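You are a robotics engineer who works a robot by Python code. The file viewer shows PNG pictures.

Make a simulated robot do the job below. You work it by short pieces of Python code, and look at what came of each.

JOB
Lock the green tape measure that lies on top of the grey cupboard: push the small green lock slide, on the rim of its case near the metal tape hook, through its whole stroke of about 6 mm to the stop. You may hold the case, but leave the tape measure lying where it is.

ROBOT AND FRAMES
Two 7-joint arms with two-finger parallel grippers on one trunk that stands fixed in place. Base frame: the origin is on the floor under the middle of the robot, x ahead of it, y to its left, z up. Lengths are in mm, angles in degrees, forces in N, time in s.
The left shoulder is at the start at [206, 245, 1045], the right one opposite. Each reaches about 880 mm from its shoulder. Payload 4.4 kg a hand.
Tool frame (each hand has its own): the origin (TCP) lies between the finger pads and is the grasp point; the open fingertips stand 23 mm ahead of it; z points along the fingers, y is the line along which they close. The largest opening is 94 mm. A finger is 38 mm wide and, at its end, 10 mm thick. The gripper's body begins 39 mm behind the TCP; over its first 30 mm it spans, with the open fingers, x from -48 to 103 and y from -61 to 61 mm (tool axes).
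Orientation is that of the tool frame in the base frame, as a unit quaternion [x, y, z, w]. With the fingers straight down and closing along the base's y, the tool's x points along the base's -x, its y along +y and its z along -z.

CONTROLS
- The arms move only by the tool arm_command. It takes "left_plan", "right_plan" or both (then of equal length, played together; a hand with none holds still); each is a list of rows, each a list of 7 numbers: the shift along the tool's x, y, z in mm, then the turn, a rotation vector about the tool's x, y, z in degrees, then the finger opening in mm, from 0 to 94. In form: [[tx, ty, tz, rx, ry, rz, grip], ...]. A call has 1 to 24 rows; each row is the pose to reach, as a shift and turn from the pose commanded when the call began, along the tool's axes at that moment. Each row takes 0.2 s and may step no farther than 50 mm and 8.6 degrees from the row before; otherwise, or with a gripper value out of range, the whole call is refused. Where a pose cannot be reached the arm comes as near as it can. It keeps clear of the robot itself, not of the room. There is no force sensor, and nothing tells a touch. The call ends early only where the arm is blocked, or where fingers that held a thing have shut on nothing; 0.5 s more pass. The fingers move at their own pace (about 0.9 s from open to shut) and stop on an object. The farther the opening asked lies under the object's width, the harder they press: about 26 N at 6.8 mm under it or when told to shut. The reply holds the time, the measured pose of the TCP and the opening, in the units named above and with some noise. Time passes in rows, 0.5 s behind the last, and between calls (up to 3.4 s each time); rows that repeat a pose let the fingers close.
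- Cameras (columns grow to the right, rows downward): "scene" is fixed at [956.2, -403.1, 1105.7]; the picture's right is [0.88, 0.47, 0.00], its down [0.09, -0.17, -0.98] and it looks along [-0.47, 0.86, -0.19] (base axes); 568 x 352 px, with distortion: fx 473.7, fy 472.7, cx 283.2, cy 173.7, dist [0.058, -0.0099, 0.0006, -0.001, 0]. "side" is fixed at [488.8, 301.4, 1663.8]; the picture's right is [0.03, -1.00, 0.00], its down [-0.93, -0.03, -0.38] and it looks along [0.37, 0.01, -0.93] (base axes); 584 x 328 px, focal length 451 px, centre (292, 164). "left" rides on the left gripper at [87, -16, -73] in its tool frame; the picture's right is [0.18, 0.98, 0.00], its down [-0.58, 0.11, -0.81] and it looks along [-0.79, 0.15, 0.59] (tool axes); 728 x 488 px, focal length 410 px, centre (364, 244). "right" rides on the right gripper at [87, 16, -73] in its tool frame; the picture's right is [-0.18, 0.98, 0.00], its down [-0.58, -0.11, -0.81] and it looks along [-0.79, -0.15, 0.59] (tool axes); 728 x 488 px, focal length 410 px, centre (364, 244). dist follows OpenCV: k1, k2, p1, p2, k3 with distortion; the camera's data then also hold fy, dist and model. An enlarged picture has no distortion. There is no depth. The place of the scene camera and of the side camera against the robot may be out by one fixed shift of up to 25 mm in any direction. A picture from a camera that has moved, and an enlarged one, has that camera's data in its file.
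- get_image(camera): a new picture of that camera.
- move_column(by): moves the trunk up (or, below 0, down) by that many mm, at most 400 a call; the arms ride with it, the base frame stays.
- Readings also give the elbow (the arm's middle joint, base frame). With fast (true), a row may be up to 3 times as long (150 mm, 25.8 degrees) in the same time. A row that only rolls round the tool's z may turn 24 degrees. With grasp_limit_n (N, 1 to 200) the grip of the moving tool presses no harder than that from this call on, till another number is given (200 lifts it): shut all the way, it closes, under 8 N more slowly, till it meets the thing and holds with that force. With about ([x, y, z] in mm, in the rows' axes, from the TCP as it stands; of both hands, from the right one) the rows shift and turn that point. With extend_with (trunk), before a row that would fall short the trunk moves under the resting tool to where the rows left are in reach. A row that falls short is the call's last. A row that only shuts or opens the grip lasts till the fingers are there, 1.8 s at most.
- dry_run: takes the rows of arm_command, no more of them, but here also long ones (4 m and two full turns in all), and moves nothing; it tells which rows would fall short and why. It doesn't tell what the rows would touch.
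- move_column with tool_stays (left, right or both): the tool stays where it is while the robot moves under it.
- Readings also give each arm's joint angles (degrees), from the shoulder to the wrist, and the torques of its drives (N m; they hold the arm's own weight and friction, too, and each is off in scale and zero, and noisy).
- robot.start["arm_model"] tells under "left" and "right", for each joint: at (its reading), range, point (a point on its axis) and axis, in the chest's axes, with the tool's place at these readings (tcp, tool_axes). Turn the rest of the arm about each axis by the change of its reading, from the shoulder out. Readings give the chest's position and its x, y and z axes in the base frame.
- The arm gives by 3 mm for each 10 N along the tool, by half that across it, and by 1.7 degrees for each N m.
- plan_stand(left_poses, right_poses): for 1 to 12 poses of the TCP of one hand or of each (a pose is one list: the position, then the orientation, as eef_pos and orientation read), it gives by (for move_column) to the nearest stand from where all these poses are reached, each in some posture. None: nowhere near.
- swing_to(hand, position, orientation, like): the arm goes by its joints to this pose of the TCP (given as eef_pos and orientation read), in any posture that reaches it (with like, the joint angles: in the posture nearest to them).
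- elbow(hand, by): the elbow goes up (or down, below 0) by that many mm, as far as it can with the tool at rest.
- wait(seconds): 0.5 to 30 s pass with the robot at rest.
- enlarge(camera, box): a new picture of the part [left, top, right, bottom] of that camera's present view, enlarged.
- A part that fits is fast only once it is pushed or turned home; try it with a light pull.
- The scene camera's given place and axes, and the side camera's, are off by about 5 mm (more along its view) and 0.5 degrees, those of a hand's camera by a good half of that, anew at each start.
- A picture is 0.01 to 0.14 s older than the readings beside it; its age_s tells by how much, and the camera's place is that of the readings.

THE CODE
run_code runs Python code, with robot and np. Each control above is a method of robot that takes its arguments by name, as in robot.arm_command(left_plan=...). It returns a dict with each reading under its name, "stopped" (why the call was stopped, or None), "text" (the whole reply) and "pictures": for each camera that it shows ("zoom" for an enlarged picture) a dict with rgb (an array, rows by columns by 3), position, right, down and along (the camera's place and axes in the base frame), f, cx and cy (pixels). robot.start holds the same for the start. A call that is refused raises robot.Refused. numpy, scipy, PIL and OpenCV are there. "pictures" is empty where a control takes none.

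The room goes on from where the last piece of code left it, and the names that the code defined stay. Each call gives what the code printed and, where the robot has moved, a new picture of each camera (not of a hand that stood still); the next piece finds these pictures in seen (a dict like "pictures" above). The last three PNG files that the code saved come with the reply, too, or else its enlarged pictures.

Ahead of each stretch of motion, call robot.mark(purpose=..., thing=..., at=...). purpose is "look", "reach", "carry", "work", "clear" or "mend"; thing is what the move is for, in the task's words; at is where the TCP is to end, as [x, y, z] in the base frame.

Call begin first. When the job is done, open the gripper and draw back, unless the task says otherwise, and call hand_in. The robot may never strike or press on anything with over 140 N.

Request:
begin()

```text
The code runs in /workdir/runs/start0.
t: 0.0
left_eef_pos: [401.3, 418.8, 996.6]
left_orientation: [0.0, 1.0, 0.0, 0.0]
left_gripper_width: 94.0
left_joint angles: [-9.9, 76.5, 78.1, 143.6, 110.3, -112.7, 43.8]
left_joint torques: [-1.56, 11.44, 7.47, -3.01, -0.04, -0.07, 0.07]
left_elbow: [151.6, 614.8, 1017.0]
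right_eef_pos: [458.3, 24.5, 996.5]
right_orientation: [0.0, 1.0, 0.0, 0.0]
right_gripper_width: 93.8
right_joint angles: [121.9, 35.6, -53.7, 131.9, 102.0, -107.8, 124.3]
right_joint torques: [20.04, 2.9, 8.35, -1.06, 0.12, 0.08, -0.04]
right_elbow: [617.7, -261.4, 1048.4]
trunk travel left (down, up): [-65.0, 323.0]
chest position: [192.9, 0.2, 1056.5]
chest axes: [[0.7796, 0.0, -0.6263], [0.0, 1.0, 0.0], [0.6263, 0.0, 0.7796]]
at 0 s; pictures: scene, right, left, side
```

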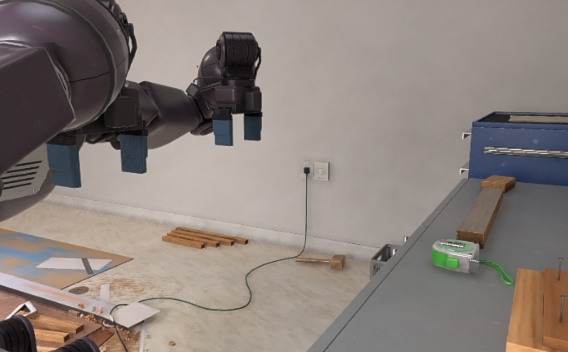

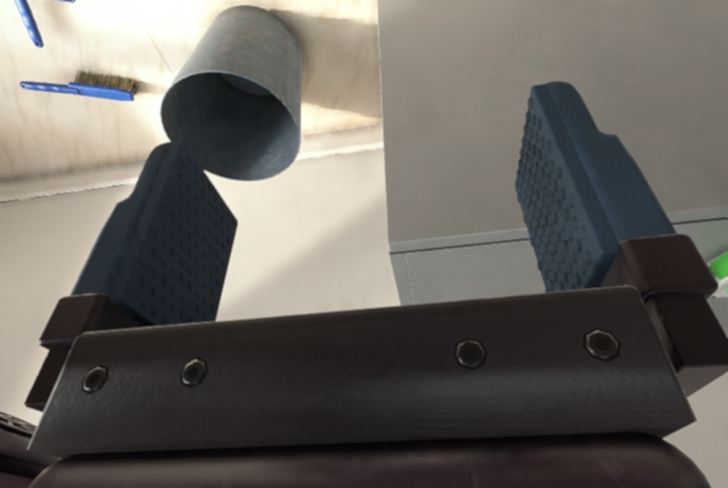

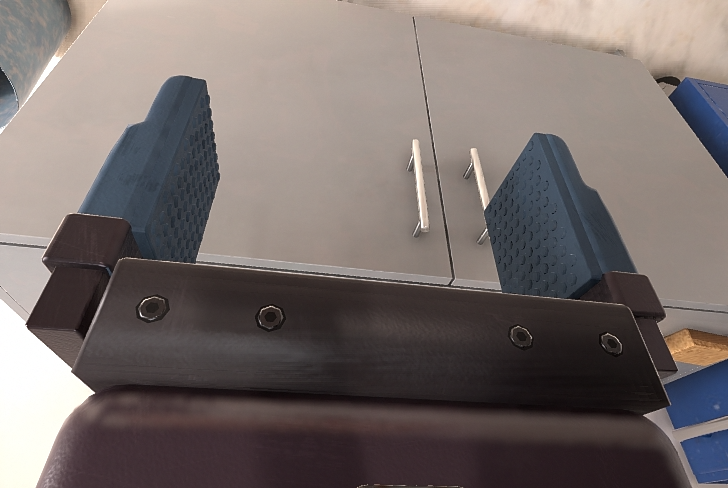

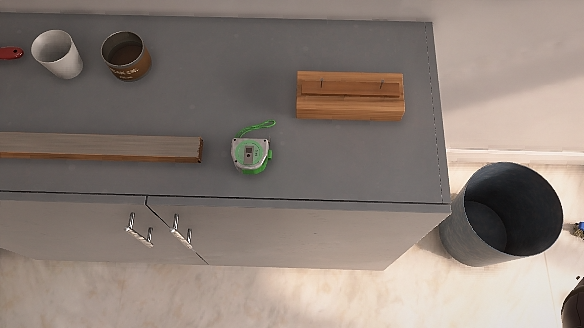

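```python
from PIL import Image
import json
print(robot.start.keys())
print(robot.start["arm_model"])
def save(p,name,scale=1):
    im=Image.fromarray(p['rgb'])
    if scale!=1: im=im.resize((int(im.width*scale),int(im.height*scale)),Image.LANCZOS)
    im.save(name)
a=robot.enlarge(camera="side",box=[215,110,295,190])
b=robot.enlarge(camera="scene",box=[420,220,520,295])
A=a['pictures']['zoom'];B=b['pictures']['zoom']
for P in (A,B): print({k:(v if k!='rgb' else v.shape) for k,v in P.items()})
save(A,'a.png');save(B,'b.png')
```

```text
dict_keys(['stopped', 'text', 't', 'left_eef_pos', 'left_orientation', 'left_gripper_width', 'left_joint angles', 'left_joint torques', 'left_elbow', 'right_eef_pos', 'right_orientation', 'right_gripper_width', 'right_joint angles', 'right_joint torques', 'right_elbow', 'trunk travel left (down, up)', 'chest position', 'chest axes', 'pictures', 'arm_model'])
{'left': {'at': [-9.93, 76.54, 78.06, 143.64, 110.35, -112.7, 43.76], 'range': [[-66.0, 170.0], [-23.0, 147.0], [-147.0, 147.0], [2.0, 144.0], [-164.0, 164.0], [-115.0, 115.0], [-172.0, 172.0]], 'point': [[20.0, 170.8, 0.0], [16.2, 244.7, 0.3], [6.4, 353.7, -25.0], [-5.6, 615.6, -55.4], [32.3, 569.5, 42.9], [97.6, 419.6, 211.7], [132.1, 419.6, 168.8]], 'axis': [[0.0, -0.9553, -0.2955], [0.985, 0.051, -0.1648], [0.0879, -0.9703, 0.2254], [0.933, 0.0009, -0.36], [-0.2778, 0.6379, -0.7183], [-0.5391, -0.7224, -0.4331], [-0.6263, 0.0, 0.7796]], 'slides': [False, False, False, False, False, False, False], 'tcp': [199.1, 419.6, 85.4], 'tool_axes': [[-0.7796, -0.0002, -0.6263], [-0.0001, 1.0, -0.0001], [0.6263, 0.0, -0.7796]]}, 'right': {'at': [121.92, 35.57, -53.67, 131.89, 101.96, -107.84, 124.33], 'range': [[-66.0, 170.0], [-23.0, 147.0], [-147.0, 147.0], [2.0, 144.0], [-164.0, 164.0], [-115.0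, 115.0], [-172.0, 172.0]], 'point': [[20.0, -170.8, 0.0], [38.5, -234.9, 31.9], [129.0, -252.1, 96.2], [337.0, -263.1, 258.4], [286.4, -160.3, 269.3], [143.0, 24.4, 246.4], [177.4, 24.4, 203.5]], 'axis': [[0.0, -0.9553, 0.2955], [0.5288, -0.2508, -0.8109], [0.8055, -0.153, 0.5726], [-0.5846, -0.3643, 0.725], [-0.6105, 0.786, -0.0973], [0.6439, 0.5641, 0.5168], [0.626, -0.0001, -0.7798]], 'slides': [False, False, False, False, False, False, False], 'tcp': [244.4, 24.4, 120.1], 'tool_axes': [[-0.7798, -0.0001, -0.626], [0.0, 1.0, -0.0002], [0.626, -0.0001, -0.7798]]}}
{'position': array([ 488.8,  301.4, 1663.8]), 'right': array([ 0.034 , -0.9994,  0.    ]), 'down': array([-0.9265, -0.0315, -0.3751]), 'along': array([ 0.3749,  0.0128, -0.927 ]), 'f': 1847.4, 'cx': 443.7, 'cy': 221.4, 'age_s': 0.115, 'rgb': (328, 584, 3)}
{'position': array([ 956.2, -403.1, 1105.7]), 'right': array([0.8804, 0.4741, 0.    ]), 'down': array([ 0.0914, -0.1697, -0.9812]), 'along': array([-0.4652,  0.8639, -0.1928]), 'f': 2222.3, 'cx': -583.1, 'cy': -214.6, 'age_s': 0.065, 'rgb': (351, 568, 3)}
at 0 s; pictures: a.png, b.png
```

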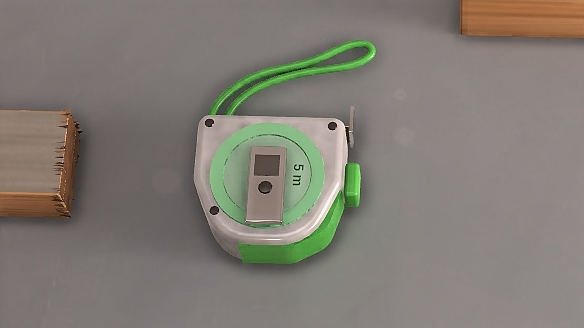

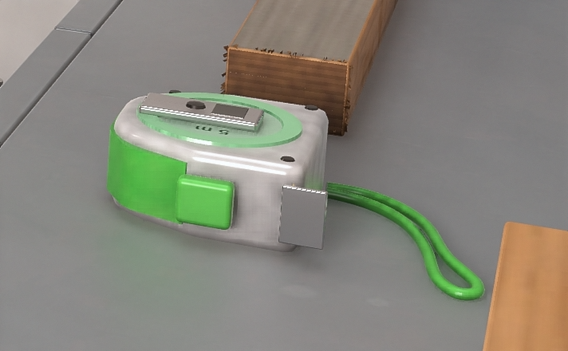

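```python
a2=robot.enlarge(camera="side",box=[225,128,280,183])
b2=robot.enlarge(camera="scene",box=[425,228,490,285])
A2=a2['pictures']['zoom'];B2=b2['pictures']['zoom']
for P in (A2,B2): print({k:(v if k!='rgb' else v.shape) for k,v in P.items()})
save(A2,'a.png',2.5);save(B2,'b.png',2.5)
```

```text
{'position': array([ 488.8,  301.4, 1663.8]), 'right': array([ 0.034 , -0.9994,  0.    ]), 'down': array([-0.9265, -0.0315, -0.3751]), 'along': array([ 0.3749,  0.0128, -0.927 ]), 'f': 2687.1, 'cx': 527.6, 'cy': 214.7, 'age_s': 0.115, 'rgb': (328, 584, 3)}
{'position': array([ 956.2, -403.1, 1105.7]), 'right': array([0.8804, 0.4741, 0.    ]), 'down': array([ 0.0914, -0.1697, -0.9812]), 'along': array([-0.4652,  0.8639, -0.1928]), 'f': 2927.0, 'cx': -783.5, 'cy': -332.4, 'age_s': 0.065, 'rgb': (351, 568, 3)}
at 0 s; pictures: a.png, b.png
```

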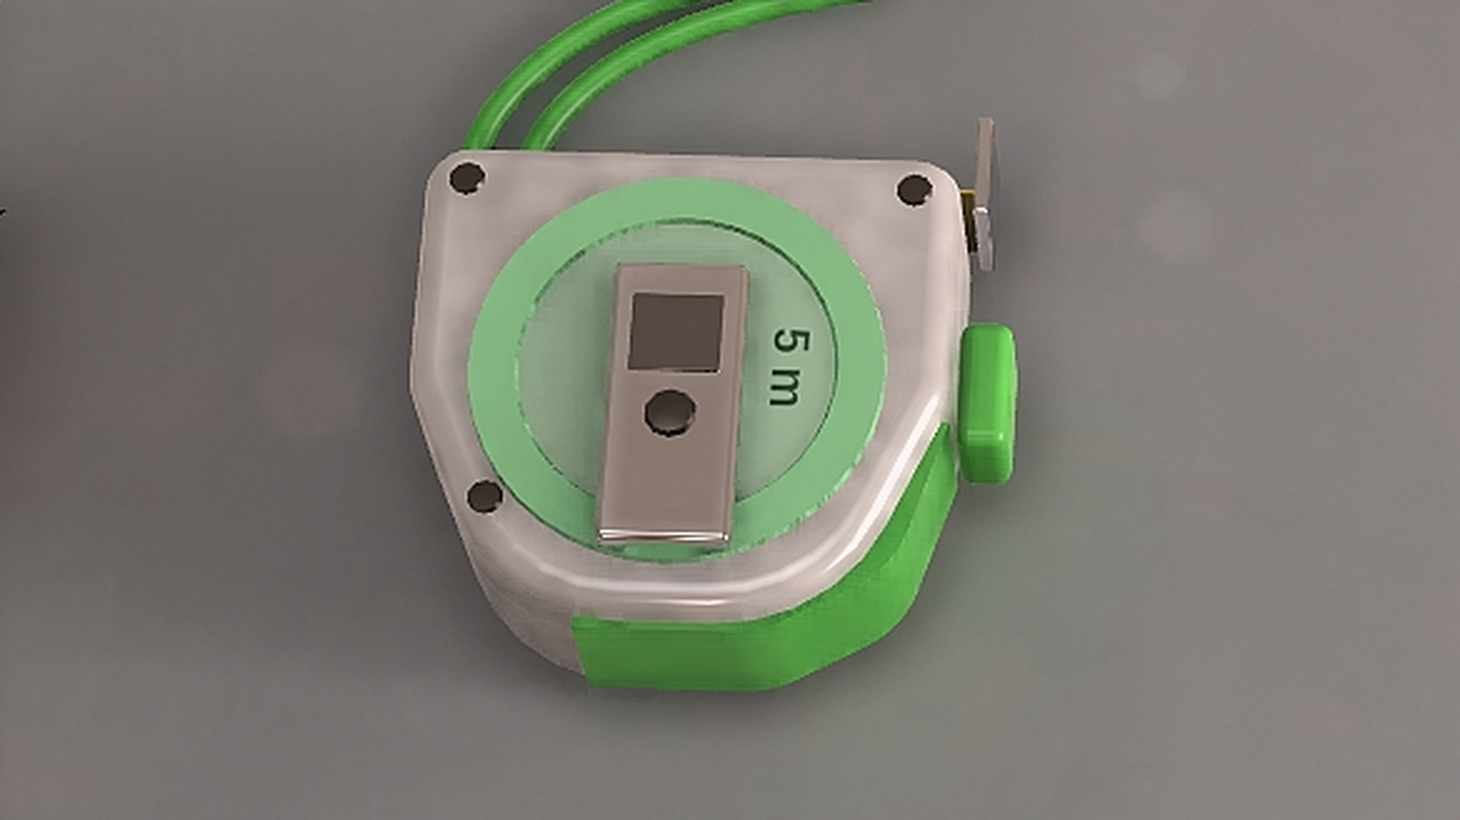

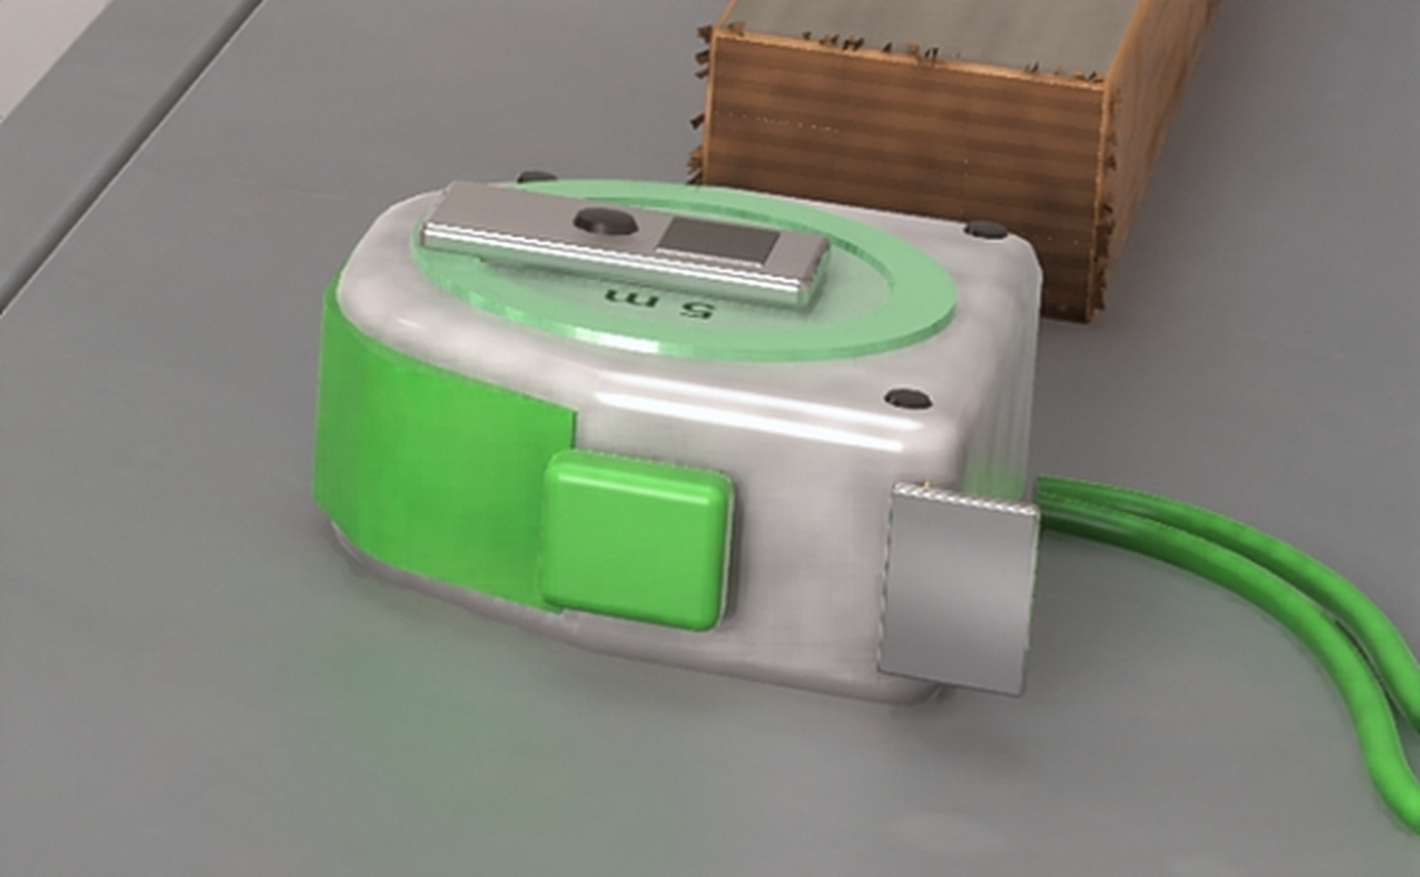

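```python
def ray(P,u,v,s=1):
    u=(u+0.5)/s-0.5 if s!=1 else u; v=(v+0.5)/s-0.5 if s!=1 else v
    d=np.array(P['along'])+np.array(P['right'])*(u-P['cx'])/P['f']+np.array(P['down'])*(v-P['cy'])/P['f']
    return np.array(P['position'],float),d/np.linalg.norm(d)
def tri(rays):
    M=np.zeros((3,3));b=np.zeros(3)
    for o,d in rays:
        Q=np.eye(3)-np.outer(d,d);M+=Q;b+=Q@o
    X=np.linalg.solve(M,b)
    return X,[np.linalg.norm((np.eye(3)-np.outer(d,d))@(X-o)) for o,d in rays]
def atz(r,z):
    o,d=r;return o+d*(z-o[2])/d[2]
def proj(P,X,s=1):
    d=np.array(X,float)-P['position'];z=d@P['along']
    u=P['cx']+P['f']*(d@P['right'])/z;v=P['cy']+P['f']*(d@P['down'])/z
    return np.array([(u+.5)*s-.5,(v+.5)*s-.5])
np.set_printoptions(precision=1,suppress=True)
pts={'screw_hook':((914,189),(908,399)),'screw_far':((466,178),(985,229)),'screw3':((485,496),(537,177)),'rivet':((670,412),(605,218)),
'hook_top_tip':((987,118),(1037,507)),'hook_top_back':((983,209),(895,485)),'slide_top_front_outer':((1010,328),(720,483)),'slide_top_back_outer':((1005,438),(553,461)),
'clip1':((749,267),(812,280)),'clip2':((617,264),(830,238)),'clip3':((729,538),(424,225)),'clip4':((599,535),(455,184))}
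T={}
for k,(p,q) in pts.items():
    X,e=tri([ray(A2,*p,2.5),ray(B2,*q,2.5)]);T[k]=X;print(k,X,np.array(e))
X,e=tri([ray(A,70,217),ray(B,224,119)]);print('plank',X,e)
X,e=tri([ray(A,67,111),ray(B,350,59)]);print('plank top',X,e)
```

```text
screw_hook [875.3 370.2 834.1] [1.5 1.5]
screw_far [875.3 431.5 833.5] [1.7 1.7]
screw3 [828.5 425.1 833.9] [1.8 1.8]
rivet [839.6 400.7 838.4] [1.8 1.8]
hook_top_tip [889.2 361.3 827.9] [1.5 1.5]
hook_top_back [875.6 361.1 827.8] [1.6 1.6]
slide_top_front_outer [858.9 356.7 826.4] [2. 2.]
slide_top_back_outer [842.6 356.6 825.9] [1.8 1.8]
clip1 [862.  391.7 837.7] [2.2 2.2]
clip2 [861.7 409.5 837. ] [1.9 1.9]
clip3 [822.2 391.7 837.4] [1.8 1.8]
clip4 [822.3 409.1 836.9] [1.9 1.9]
plank [836.3 502.7 799.9] [np.float64(2.028880648032722), np.float64(2.028880648032701)]
plank top [880.8 503.1 831.7] [np.float64(2.4012467996854703), np.float64(2.4012467996851914)]
at 0 s; pictures: none, as the robot has not moved
```

```python
c=robot.enlarge(camera="scene",box=[195,85,285,155]);C=c['pictures']['zoom']
d=robot.enlarge(camera="scene",box=[35,115,165,195]);D=d['pictures']['zoom']
e=robot.enlarge(camera="scene",box=[150,20,320,160]);E=e['pictures']['zoom']
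save(C,'a.png',2.5);save(D,'b.png',2.5);save(E,'c.png',2.5)
print(c['text'])
```

```text
5.01 times; it has an f, cx and cy of its own
at 0 s; pictures: a.png, b.png, c.png
```

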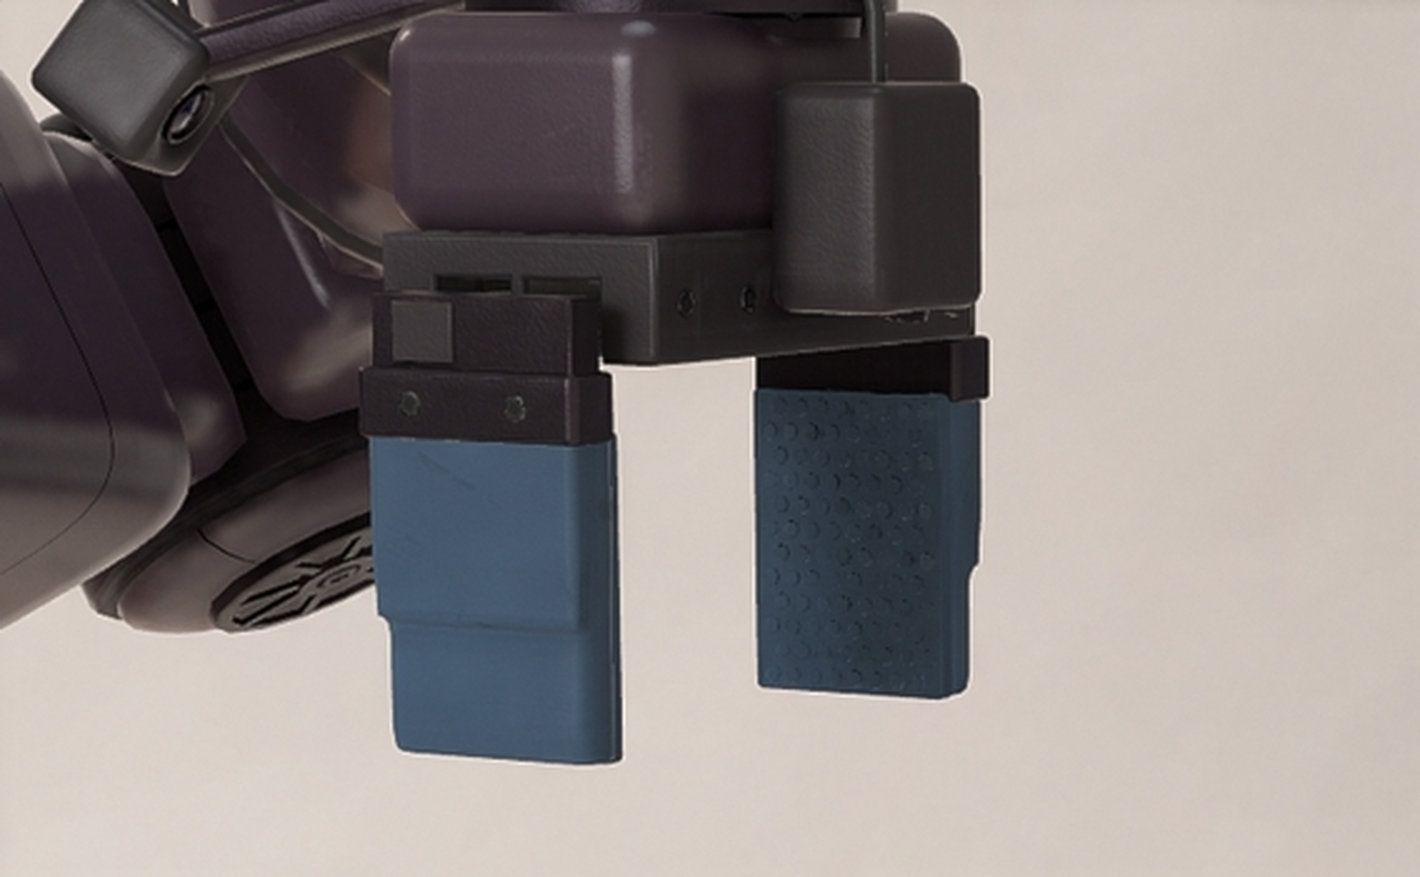

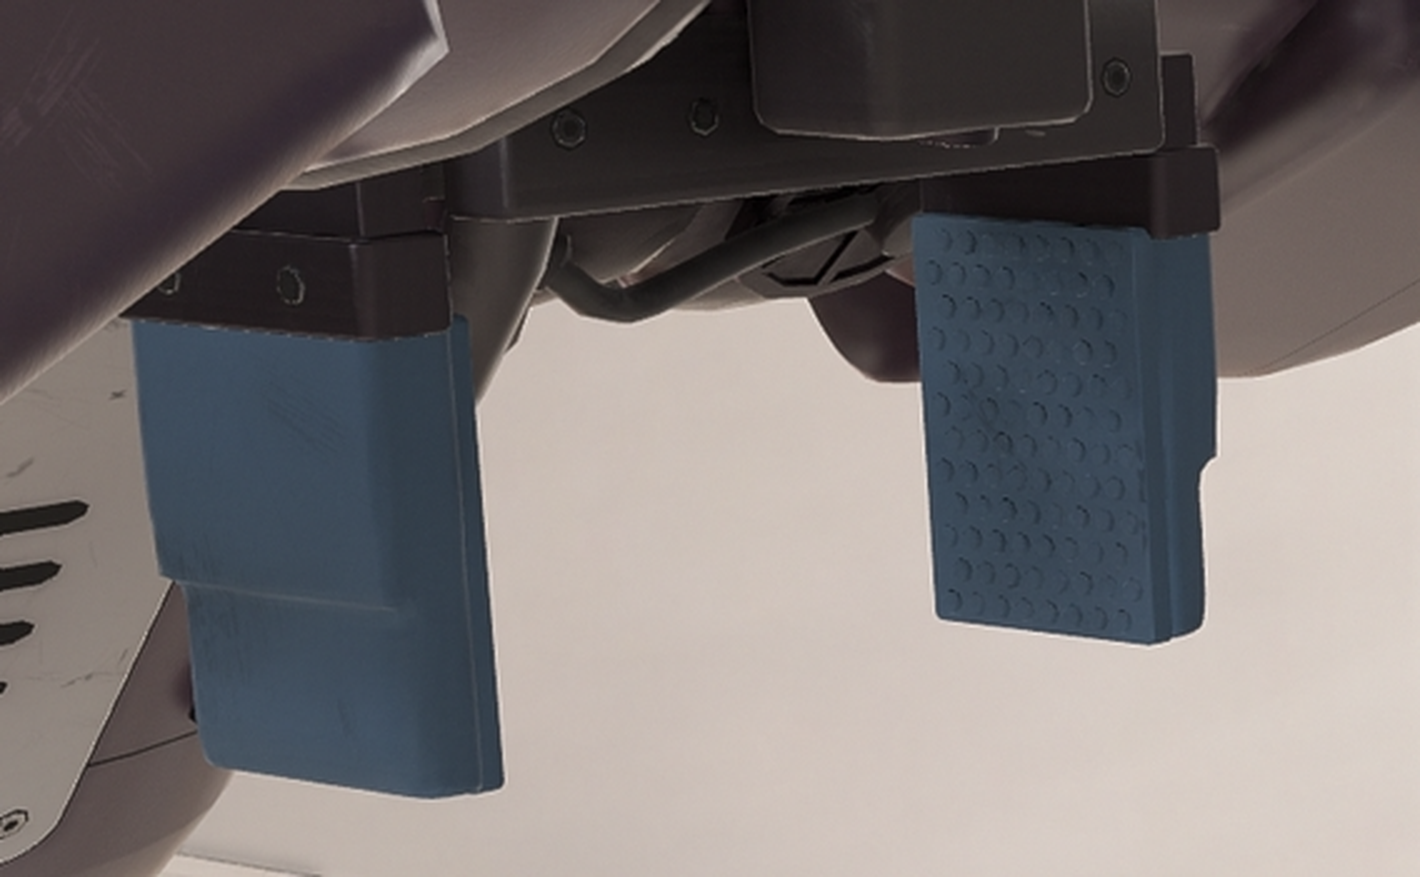

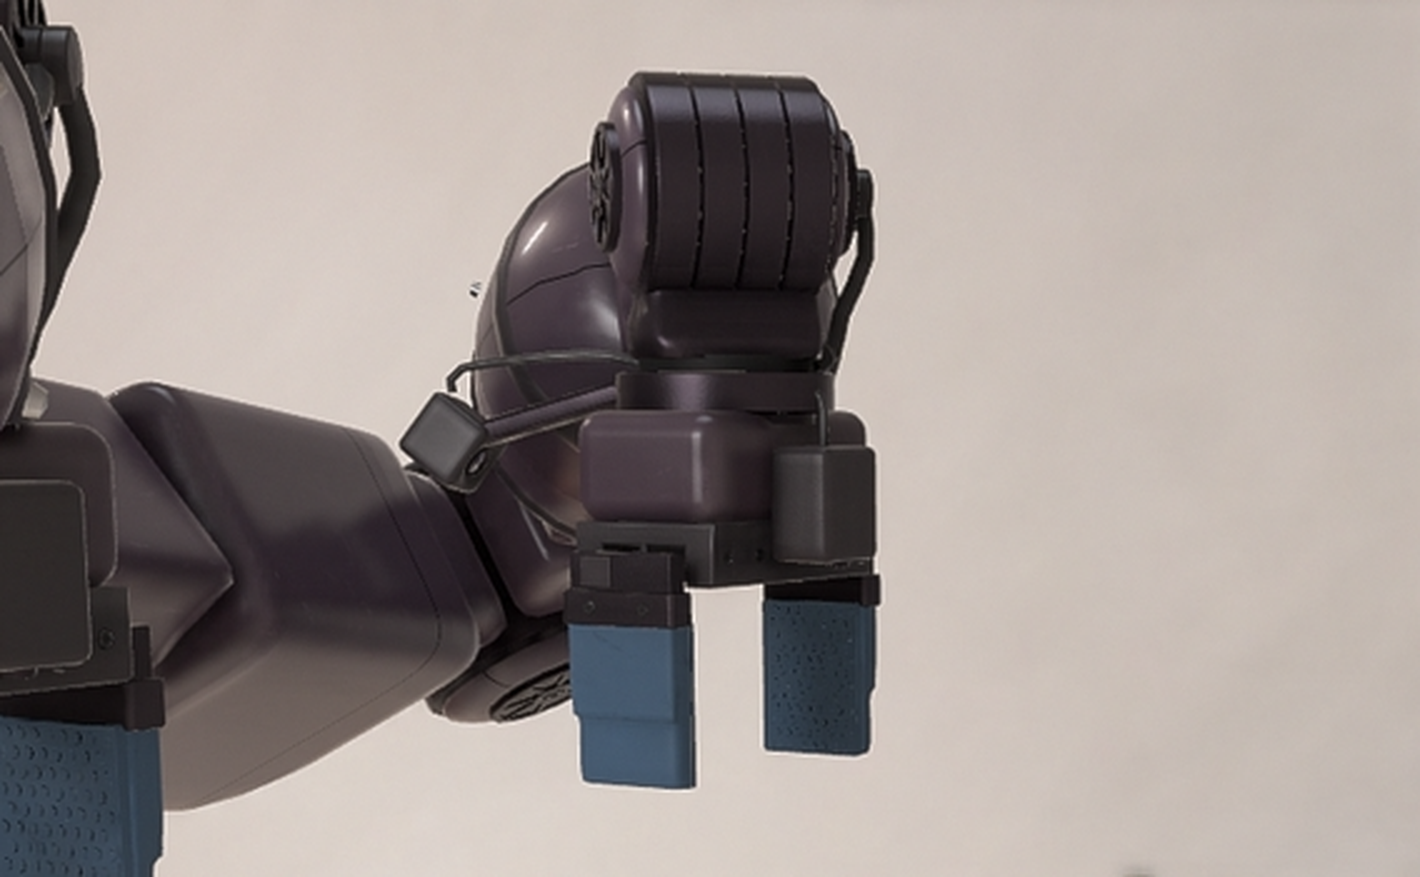

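```python
from scipy.optimize import least_squares
from scipy.spatial.transform import Rotation as R, Slerp
L0=np.array(robot.start['left_eef_pos']);R0=np.array(robot.start['right_eef_pos'])
print(robot.start['pictures']['left']['position'],robot.start['pictures']['right']['position'])
obs=[(C,L0+[-18.5,47,-23],(758,686)),(C,L0+[18.5,47,-23],(943,698)),(C,L0+[18.5,-47,-23],(622,762)),
(D,R0+[-18.5,47,-23],(937,618)),(D,R0+[18.5,47,-23],(1153,645)),(D,R0+[18.5,-47,-23],(504,787))]
def res(s): return np.concatenate([proj(P,X-s,2.5)-np.array(uv) for P,X,uv in obs])
r=least_squares(res,[0,0,0]);print('shift (true = measured + s)',r.x,r.fun)
S=r.x
def frame(z,x):
    z=np.array(z,float);z/=np.linalg.norm(z);x=np.array(x,float);x-=z*(x@z);x/=np.linalg.norm(x)
    return R.from_matrix(np.c_[x,np.cross(z,x),z])
tip=np.array([842,358,815])+S
for name,z in [('down',[0,0,-1]),('y45',[0,1,-1]),('d45',[.5,.5,-.707]),('d30',[.61,.61,-.5]),('d20',[.66,.66,-.34]),('x30',[.866,0,-.5]),('y30',[0,.866,-.5])]:
  for xs in ([0.01,0,1],[-1,1,0],[1,-1,0]):
    Rr=frame(z,xs);p=tip-Rr.apply([0,0,23])
    try:
        o=robot.plan_stand(right_poses=[list(p)+list(Rr.as_quat())]);print(name,xs,o['text'])
    except Exception as ex: print(name,ex)
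```

```text
[ 313.9  403.3 1069.9] [ 371.7   40.6 1068.3]
shift (true = measured + s) [-15.6  13.2  -8.7] [-3.5 -9.7 -4.8 -9.2  2.8 -8.  -2.9  3.6 -0.8  3.5  6.4 11.2]
down [0.01, 0, 1] by: None
down [-1, 1, 0] by: None
down [1, -1, 0] by: None
y45 [0.01, 0, 1] by: None
y45 [-1, 1, 0] by: None
y45 [1, -1, 0] by: None
d45 [0.01, 0, 1] by: None
d45 [-1, 1, 0] by: None
d45 [1, -1, 0] by: None
d30 [0.01, 0, 1] by: None
d30 [-1, 1, 0] by: None
d30 [1, -1, 0] by: None
d20 [0.01, 0, 1] by: None
d20 [-1, 1, 0] by: None
d20 [1, -1, 0] by: None
x30 [0.01, 0, 1] by: None
x30 [-1, 1, 0] by: None
x30 [1, -1, 0] by: None
y30 [0.01, 0, 1] by: None
y30 [-1, 1, 0] by: None
y30 [1, -1, 0] by: None
at 0 s; pictures: scene, side
```

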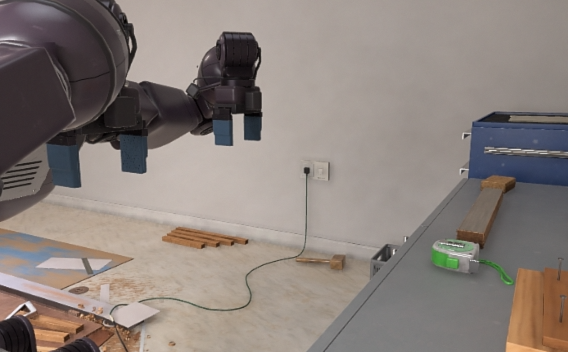

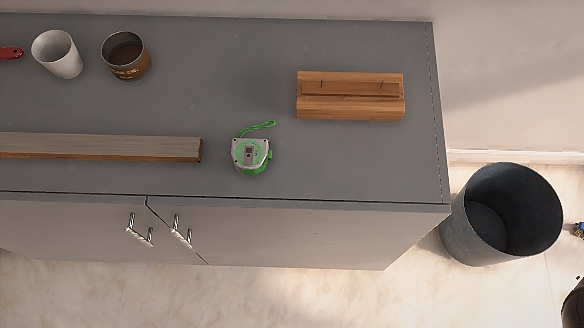

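```python
F1=robot.enlarge(camera="side",box=[110,185,220,265])['pictures']['zoom']
F2=robot.enlarge(camera="left",box=[370,125,530,295])['pictures']['zoom']
F3=robot.enlarge(camera="right",box=[640,225,728,305])['pictures']['zoom']
save(F1,'a.png',2);save(F2,'b.png',2);save(F3,'c.png',1.5)
```

```text
at 0 s; pictures: a.png, b.png, c.png
```

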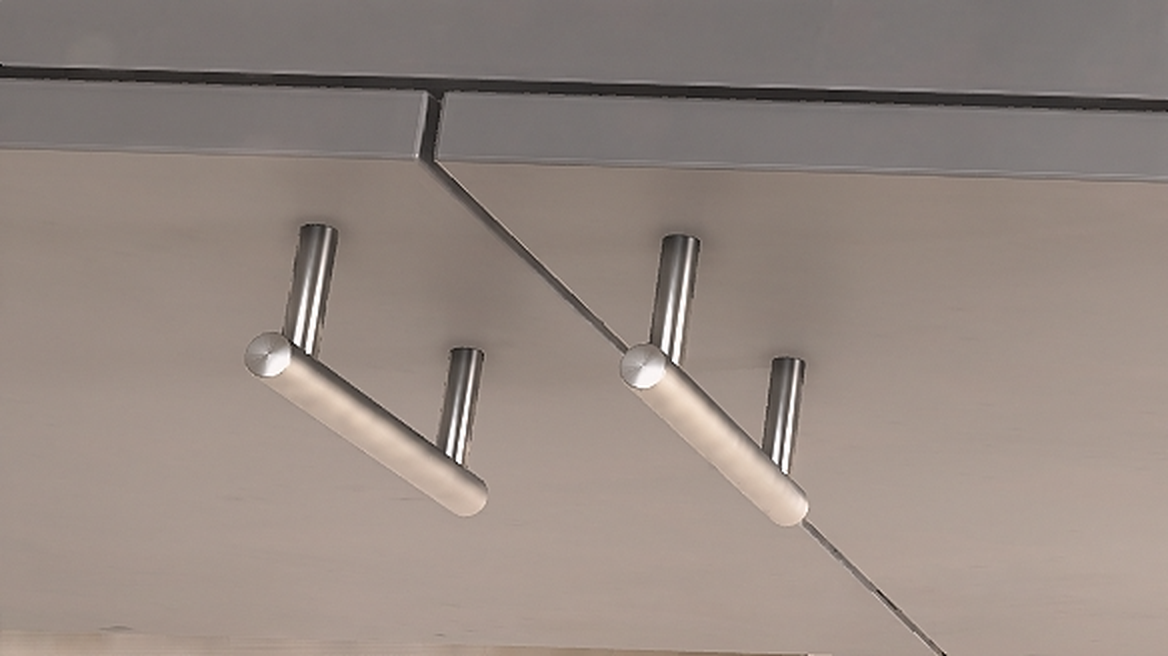

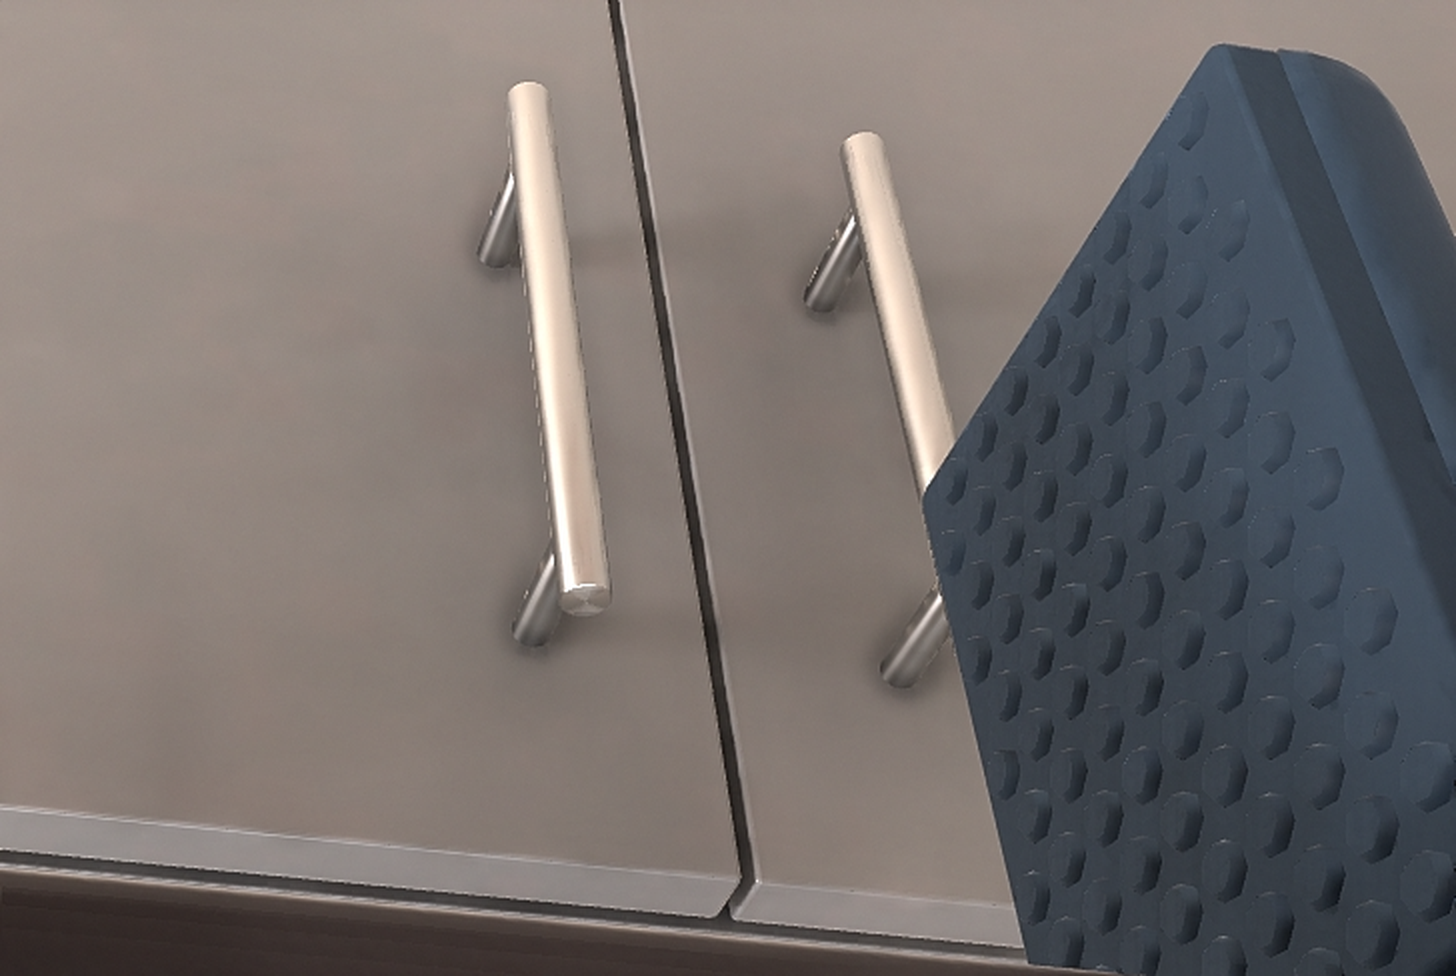

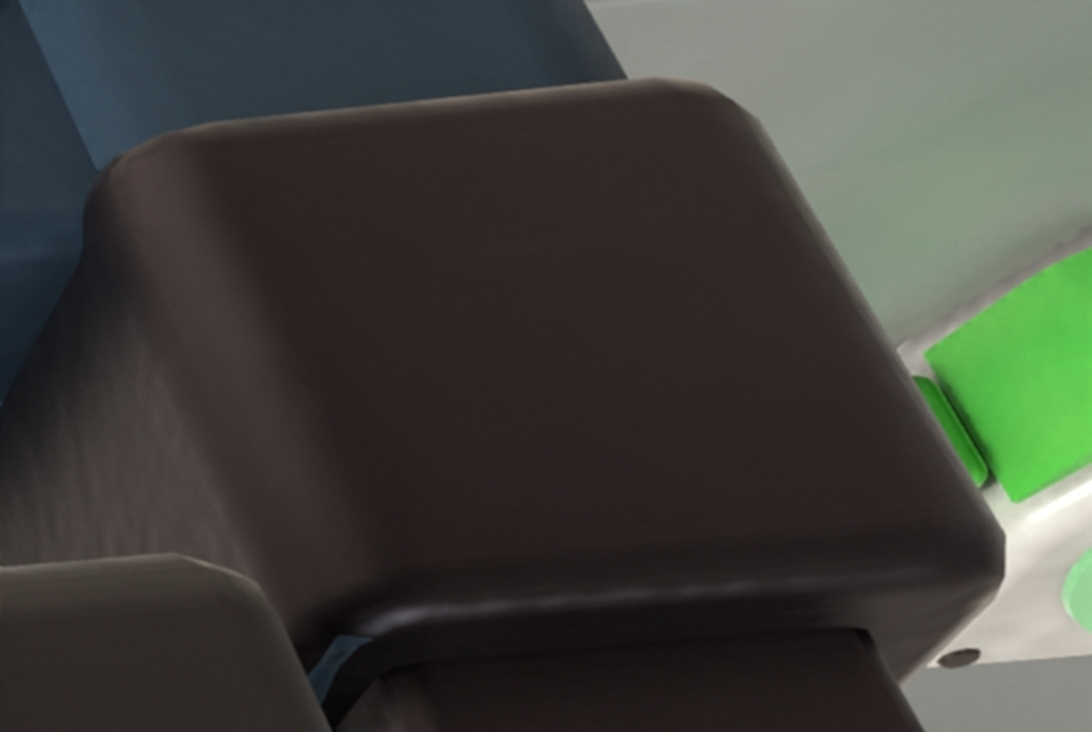

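```python
G1=robot.enlarge(camera="side",box=[410,175,480,235])['pictures']['zoom']
G2=robot.enlarge(camera="right",box=[350,210,470,300])['pictures']['zoom']
G3=robot.enlarge(camera="scene",box=[350,215,450,295])['pictures']['zoom']
save(G1,'a.png',2);save(G2,'b.png',1.5);save(G3,'c.png',2)
```

```text
at 0 s; pictures: a.png, b.png, c.png
```

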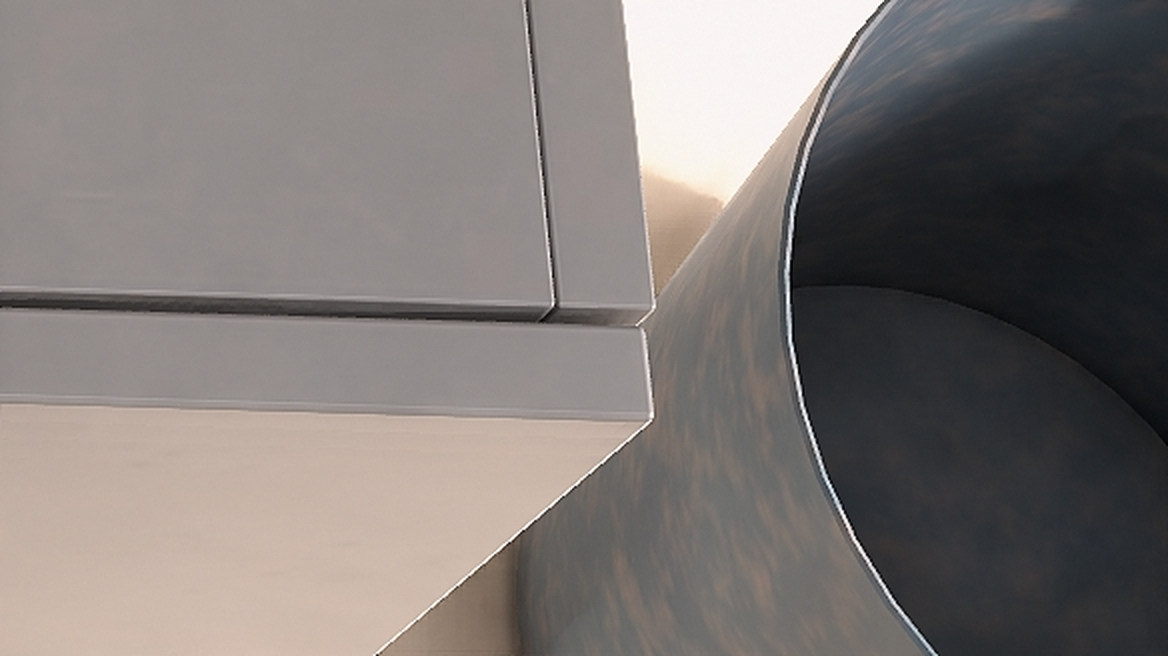

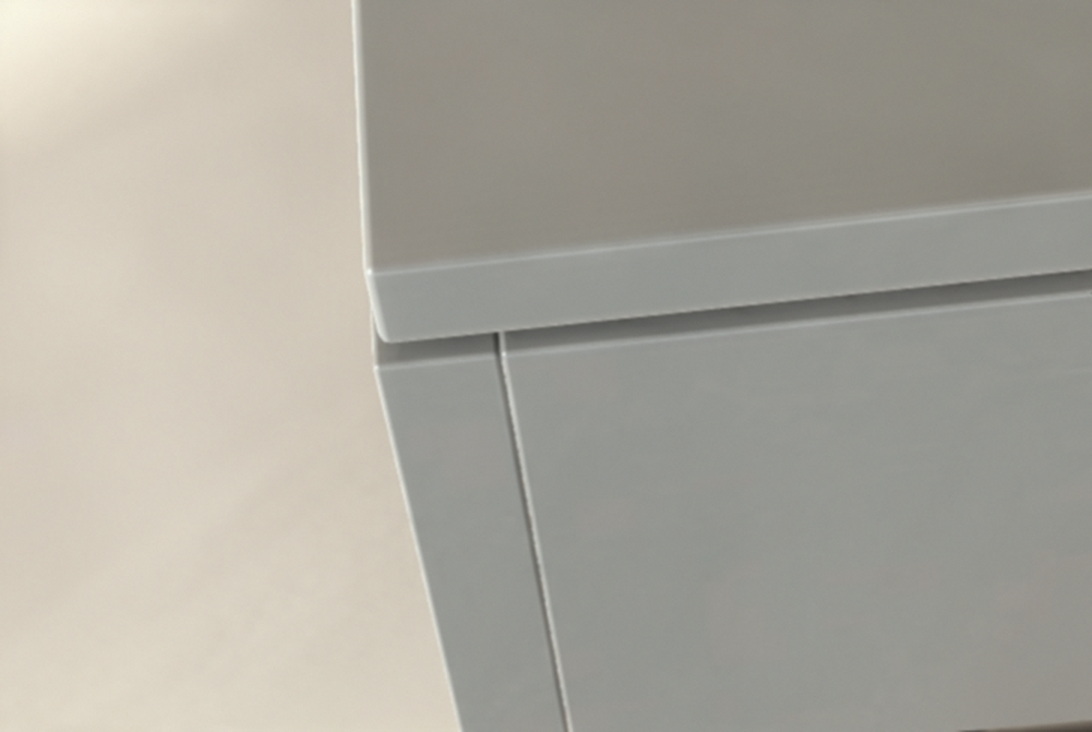

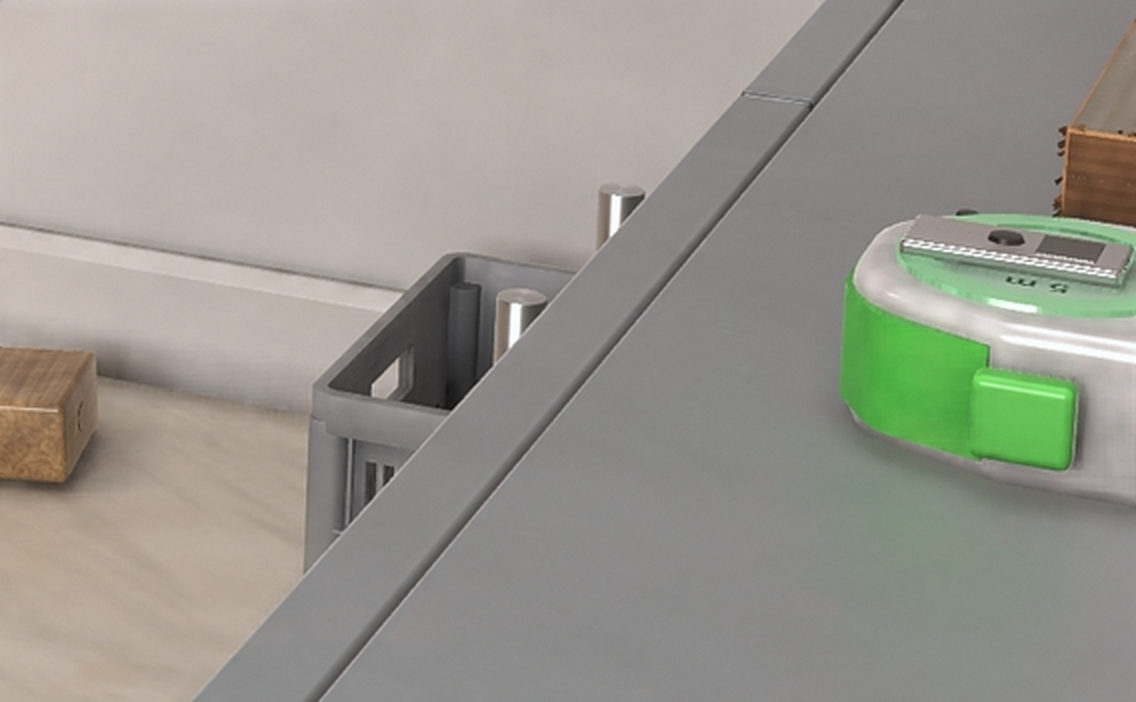

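```python
# bundle: camera error in the camera's own axes
def fixcam(P,e,S=None):
    M=np.c_[P['right'],P['down'],P['along']]
    Q=dict(P);Q['position']=np.array(P['position'])+M@e[:3]+(0 if S is None else S)
    M2=M@R.from_rotvec(np.radians(e[3:6])).as_matrix()
    Q['right'],Q['down'],Q['along']=M2.T
    return Q
O=[]
for k,(p,q) in pts.items():
    if k.startswith(('screw','rivet')): O+= [('side',A2,k,p,2.5),('scene',B2,k,q,2.5)]
O+=[('right',F3,'screw_hook',(959,658),1.5),('right',F3,'rub',(1013,502),1.5),('side',A2,'rub',(946,424),2.5),('scene',B2,'rub',(575,412),2.5),
('side',F1,'h1',(643,367),2),('left',F2,'h1',(586,599),2),('scene',G3,'h1',(521,296),2),
('side',F1,'h2',(268,356),2),('scene',G3,'h2',(621,190),2),
('side',F1,'h1b',(788,506),2),('left',F2,'h1b',(528,96),2),
('side',F1,'h2b',(467,496),2),('left',F2,'h2b',(861,146),2),
('side',F1,'dc',(436,161),2),('left',F2,'dc',(741,876),2),('scene',G3,'dc',(742,96),2),
('side',G1,'c1',(652,419),2),('right',G2,'c1',(368,271),1.5),
('side',G1,'c2',(555,306),2),('right',G2,'c2',(500,355),1.5)]
names=sorted({o[2] for o in O});cams=['side','scene','left','right']
X0={n:tri([ray(o[1],*o[3],o[4]) for o in O if o[2]==n])[0] for n in names}
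def unpack(x):
    return x[:3],{c:x[3+6*i:9+6*i] for i,c in enumerate(cams)},{n:x[27+3*i:30+3*i] for i,n in enumerate(names)}
def res(x):
    S,E_,X=unpack(x);r=[S/15]
    for c in cams:
        k=1 if c in('side','scene') else .55
        r.append(E_[c]/(k*np.array([3,3,6,.3,.3,.3])))
    for c,P,n,uv,s in O:
        r.append((proj(fixcam(P,E_[c],S if c in('side','scene') else None),X[n],s)-uv)/(P['f']*s)/0.0006)
    for P,Xk,uv in obs: r.append((proj(fixcam(P,E_['scene'],S),Xk,2.5)-uv)/(P['f']*2.5)/0.0015)
    r.append([(X['dc'][2]-X['c1'][2])/.5]);r.append((X['h1']-X['h1b'])[:2]/1);r.append((X['h2']-X['h2b'])[:2]/1)
    return np.concatenate(r)
x0=np.r_[np.zeros(27),np.concatenate([X0[n] for n in names])]
r=least_squares(res,x0);S,EC,XX=unpack(r.x);print(r.cost,S,EC,XX,sep='\n')
cov=np.linalg.inv(r.jac.T@r.jac);print(unpack(np.sqrt(np.diag(cov)))[2]['rivet'])
A2c=fixcam(A2,EC['side'],S);B2c=fixcam(B2,EC['scene'],S)
for k,(p,q) in pts.items():
    X,e=tri([ray(A2c,*p,2.5),ray(B2c,*q,2.5)]);T[k]=X;print(k,X,np.array(e))
```

```text
6.941063732458081
[-2.5  5.2 -9.3]
{'side': array([ 1.1,  0.3,  5.2, -0. ,  0.1,  0.1]), 'scene': array([ 0.3, -1.2,  4.4,  0.2, -0.4, -0.1]), 'left': array([-0.1,  1.3, -2.9, -0.1,  0. ,  0. ]), 'right': array([ 0.2, -1.1, -1.3,  0.1,  0. , -0.1])}
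{'c1': array([739. ,   0.7, 794.5]), 'c2': array([758.8,  16.8, 797.1]), 'dc': array([738.3, 599.7, 794.5]), 'h1': array([699.3, 554.9, 751.4]), 'h1b': array([699.3, 554.7, 583.2]), 'h2': array([699.3, 648.3, 750.7]), 'h2b': array([699.5, 647.8, 583. ]), 'rivet': array([832. , 401.4, 835.2]), 'rub': array([835.7, 365.7, 825.6]), 'screw3': array([820.9, 425.4, 830.9]), 'screw_far': array([867.1, 431.6, 830.7]), 'screw_hook': array([867.3, 371.2, 830.9])}
[2.  1.8 1.6]
screw_hook [867.3 371.3 830.8] [0.1 0.1]
screw_far [867.1 431.6 830.6] [0.1 0.1]
screw3 [821.  425.4 830.9] [0.1 0.1]
rivet [832.  401.4 835.2] [0. 0.]
hook_top_tip [881.1 362.5 824.7] [0.1 0.1]
hook_top_back [867.6 362.4 824.6] [0. 0.]
slide_top_front_outer [851.2 358.1 823.1] [0.3 0.3]
slide_top_back_outer [835.1 357.9 822.6] [0.1 0.1]
clip1 [854.1 392.5 834.5] [0.5 0.5]
clip2 [853.8 410.1 833.9] [0. 0.]
clip3 [814.8 392.6 834.2] [0. 0.]
clip4 [814.9 409.7 833.7] [0.1 0.1]
at 0 s; pictures: none, as the robot has not moved
```

```python
import time
sh=np.array([206,-245,1045.]);tip=np.array([841,358,815.])
t0=time.time()
for shz in (1045,980):
  z=tip-np.array([230,-200,shz]);z/=np.linalg.norm(z)
  Rr=frame(z,[0,0,1])
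  for back in (0,10,20,40,60,90):
    p=tip-z*(23+back)
    o=robot.plan_stand(right_poses=[list(p)+list(Rr.as_quat())]);print(shz,back,p,o['text'],round(time.time()-t0,1))
def rowto(p0,R0_,p,Rr,g):
    return list(R0_.inv().apply(np.array(p)-p0))+list(np.degrees((R0_.inv()*Rr).as_rotvec()))+[g]
Rd=R.from_quat([0,1,0,0])
p=tip-z*23
print(robot.dry_run(right_plan=[rowto(R0,Rd,p,frame(z,[-1,1,0]),94)])['text'])
```

```text
1045 0 [824.6 343.1 821.2] by: None 0.1
1045 10 [817.5 336.6 823.8] by: 0.0 0.1
1045 20 [810.4 330.1 826.5] by: 0.0 0.1
1045 40 [796.2 317.1 831.9] by: 0.0 0.2
1045 60 [782.  304.1 837.2] by: 0.0 0.2
1045 90 [760.6 284.6 845.3] by: 0.0 0.3
980 0 [824.3 342.8 819.5] by: None 0.3
980 10 [817.1 336.2 821.5] by: 0.0 0.4
980 20 [809.9 329.6 823.4] by: 0.0 0.4
980 40 [795.4 316.3 827.3] by: 0.0 0.5
980 60 [780.9 303.1 831.2] by: 0.0 0.5
980 90 [759.2 283.3 837.1] by: 0.0 0.6
every row is in reach
at 0 s; pictures: scene, side
```

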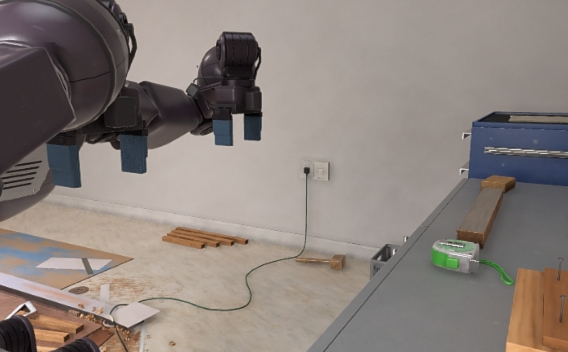

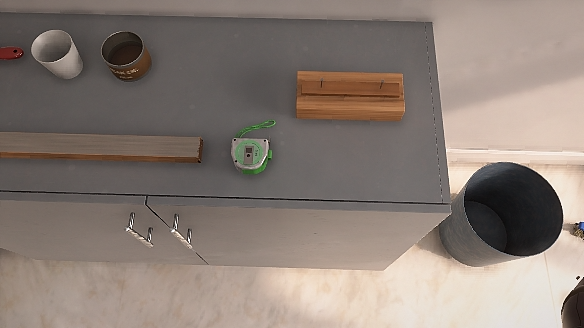

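```python
AM=robot.start['arm_model']
def fk(side,q,st=None,full=False):
    st=st or robot.start
    m=AM[side];Rt=np.eye(3);t=np.zeros(3);P=[]
    for i in range(7):
        a=np.array(m['axis'][i]);a/=np.linalg.norm(a);p=np.array(m['point'][i])
        P.append(Rt@p+t)
        Ri=R.from_rotvec(a*np.radians(q[i]-m['at'][i])).as_matrix()
        t=Rt@(p-Ri@p)+t;Rt=Rt@Ri
    Cm=np.array(st['chest axes']).T;c=np.array(st['chest position'])
    pos=Cm@(Rt@np.array(m['tcp'])+t)+c;Rm=Cm@Rt@np.array(m['tool_axes']).T
    if full: return pos,R.from_matrix(Rm),[Cm@p+c for p in P]
    return pos,R.from_matrix(Rm)
p,Rr,P=fk('right',robot.start['right_joint angles'],full=True);print(p,Rr.as_quat(),np.array(P))
def zdir(az,el): 
    a,e=np.radians([az,el]);return np.array([np.cos(a)*np.cos(e),np.sin(a)*np.cos(e),-np.sin(e)])
tip=np.array([845,358,824.])
for az,el in [(43,15),(43,22),(43,30),(35,22),(30,25),(20,30),(43,45)]:
    Rr=frame(zdir(az,el),[0,0,1]);p=tip-Rr.apply([0,0,23])
    try: print(az,el,robot.dry_run(right_plan=[rowto(R0,Rd,p,Rr,0)])['text'])
    except Exception as ex: print(az,el,ex)
```

```text
[458.6  24.4 996.8] [-0.  1. -0. -0.] [[ 208.5 -170.6 1044. ]
 [ 242.9 -234.7 1057.2]
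 [ 353.7 -252.  1050.7]
 [ 617.4 -263.1 1046.8]
 [ 584.9 -160.3 1086.9]
 [ 458.8   24.5 1158.8]
 [ 458.7   24.5 1103.8]]
43 15 right hand would fall short: row 1 (row 1: the arm would meet the robot's body; short by 51.0 mm and 15.0 degrees; another posture of the arm reaches the last pose; with extend_with the robot looks for a place from which the rows are in reach)
43 22 right hand would fall short: row 1 (row 1: the arm would meet the robot's body; short by 59.0 mm and 17.0 degrees; no clear posture reaches the last pose from here; with extend_with the robot looks for a place from which the rows are in reach)
43 30 right hand would fall short: row 1 (row 1: the arm would meet the robot's body; short by 65.0 mm and 18.0 degrees; no clear posture reaches the last pose from here; with extend_with the robot looks for a place from which the rows are in reach)
35 22 right hand would fall short: row 1 (row 1: the arm would meet the robot's body; short by 86.0 mm and 25.0 degrees; no clear posture reaches the last pose from here; with extend_with the robot looks for a place from which the rows are in reach)
30 25 right hand would fall short: row 1 (row 1: the arm would meet the robot's body; short by 96.0 mm and 29.0 degrees; no clear posture reaches the last pose from here; with extend_with the robot looks for a place from which the rows are in reach)
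20 30 right hand would fall short: row 1 (row 1: the arm would meet the robot's body; short by 125.0 mm and 39.0 degrees; no clear posture reaches the last pose from here; with extend_with the robot looks for a place from which the rows are in reach)
43 45 right hand would fall short: row 1 (row 1: the arm would meet the robot's body; short by 84.0 mm and 23.0 degrees; no clear posture reaches the last pose from here; with extend_with the robot looks for a place from which the rows are in reach)
at 0 s; pictures: scene, side
```

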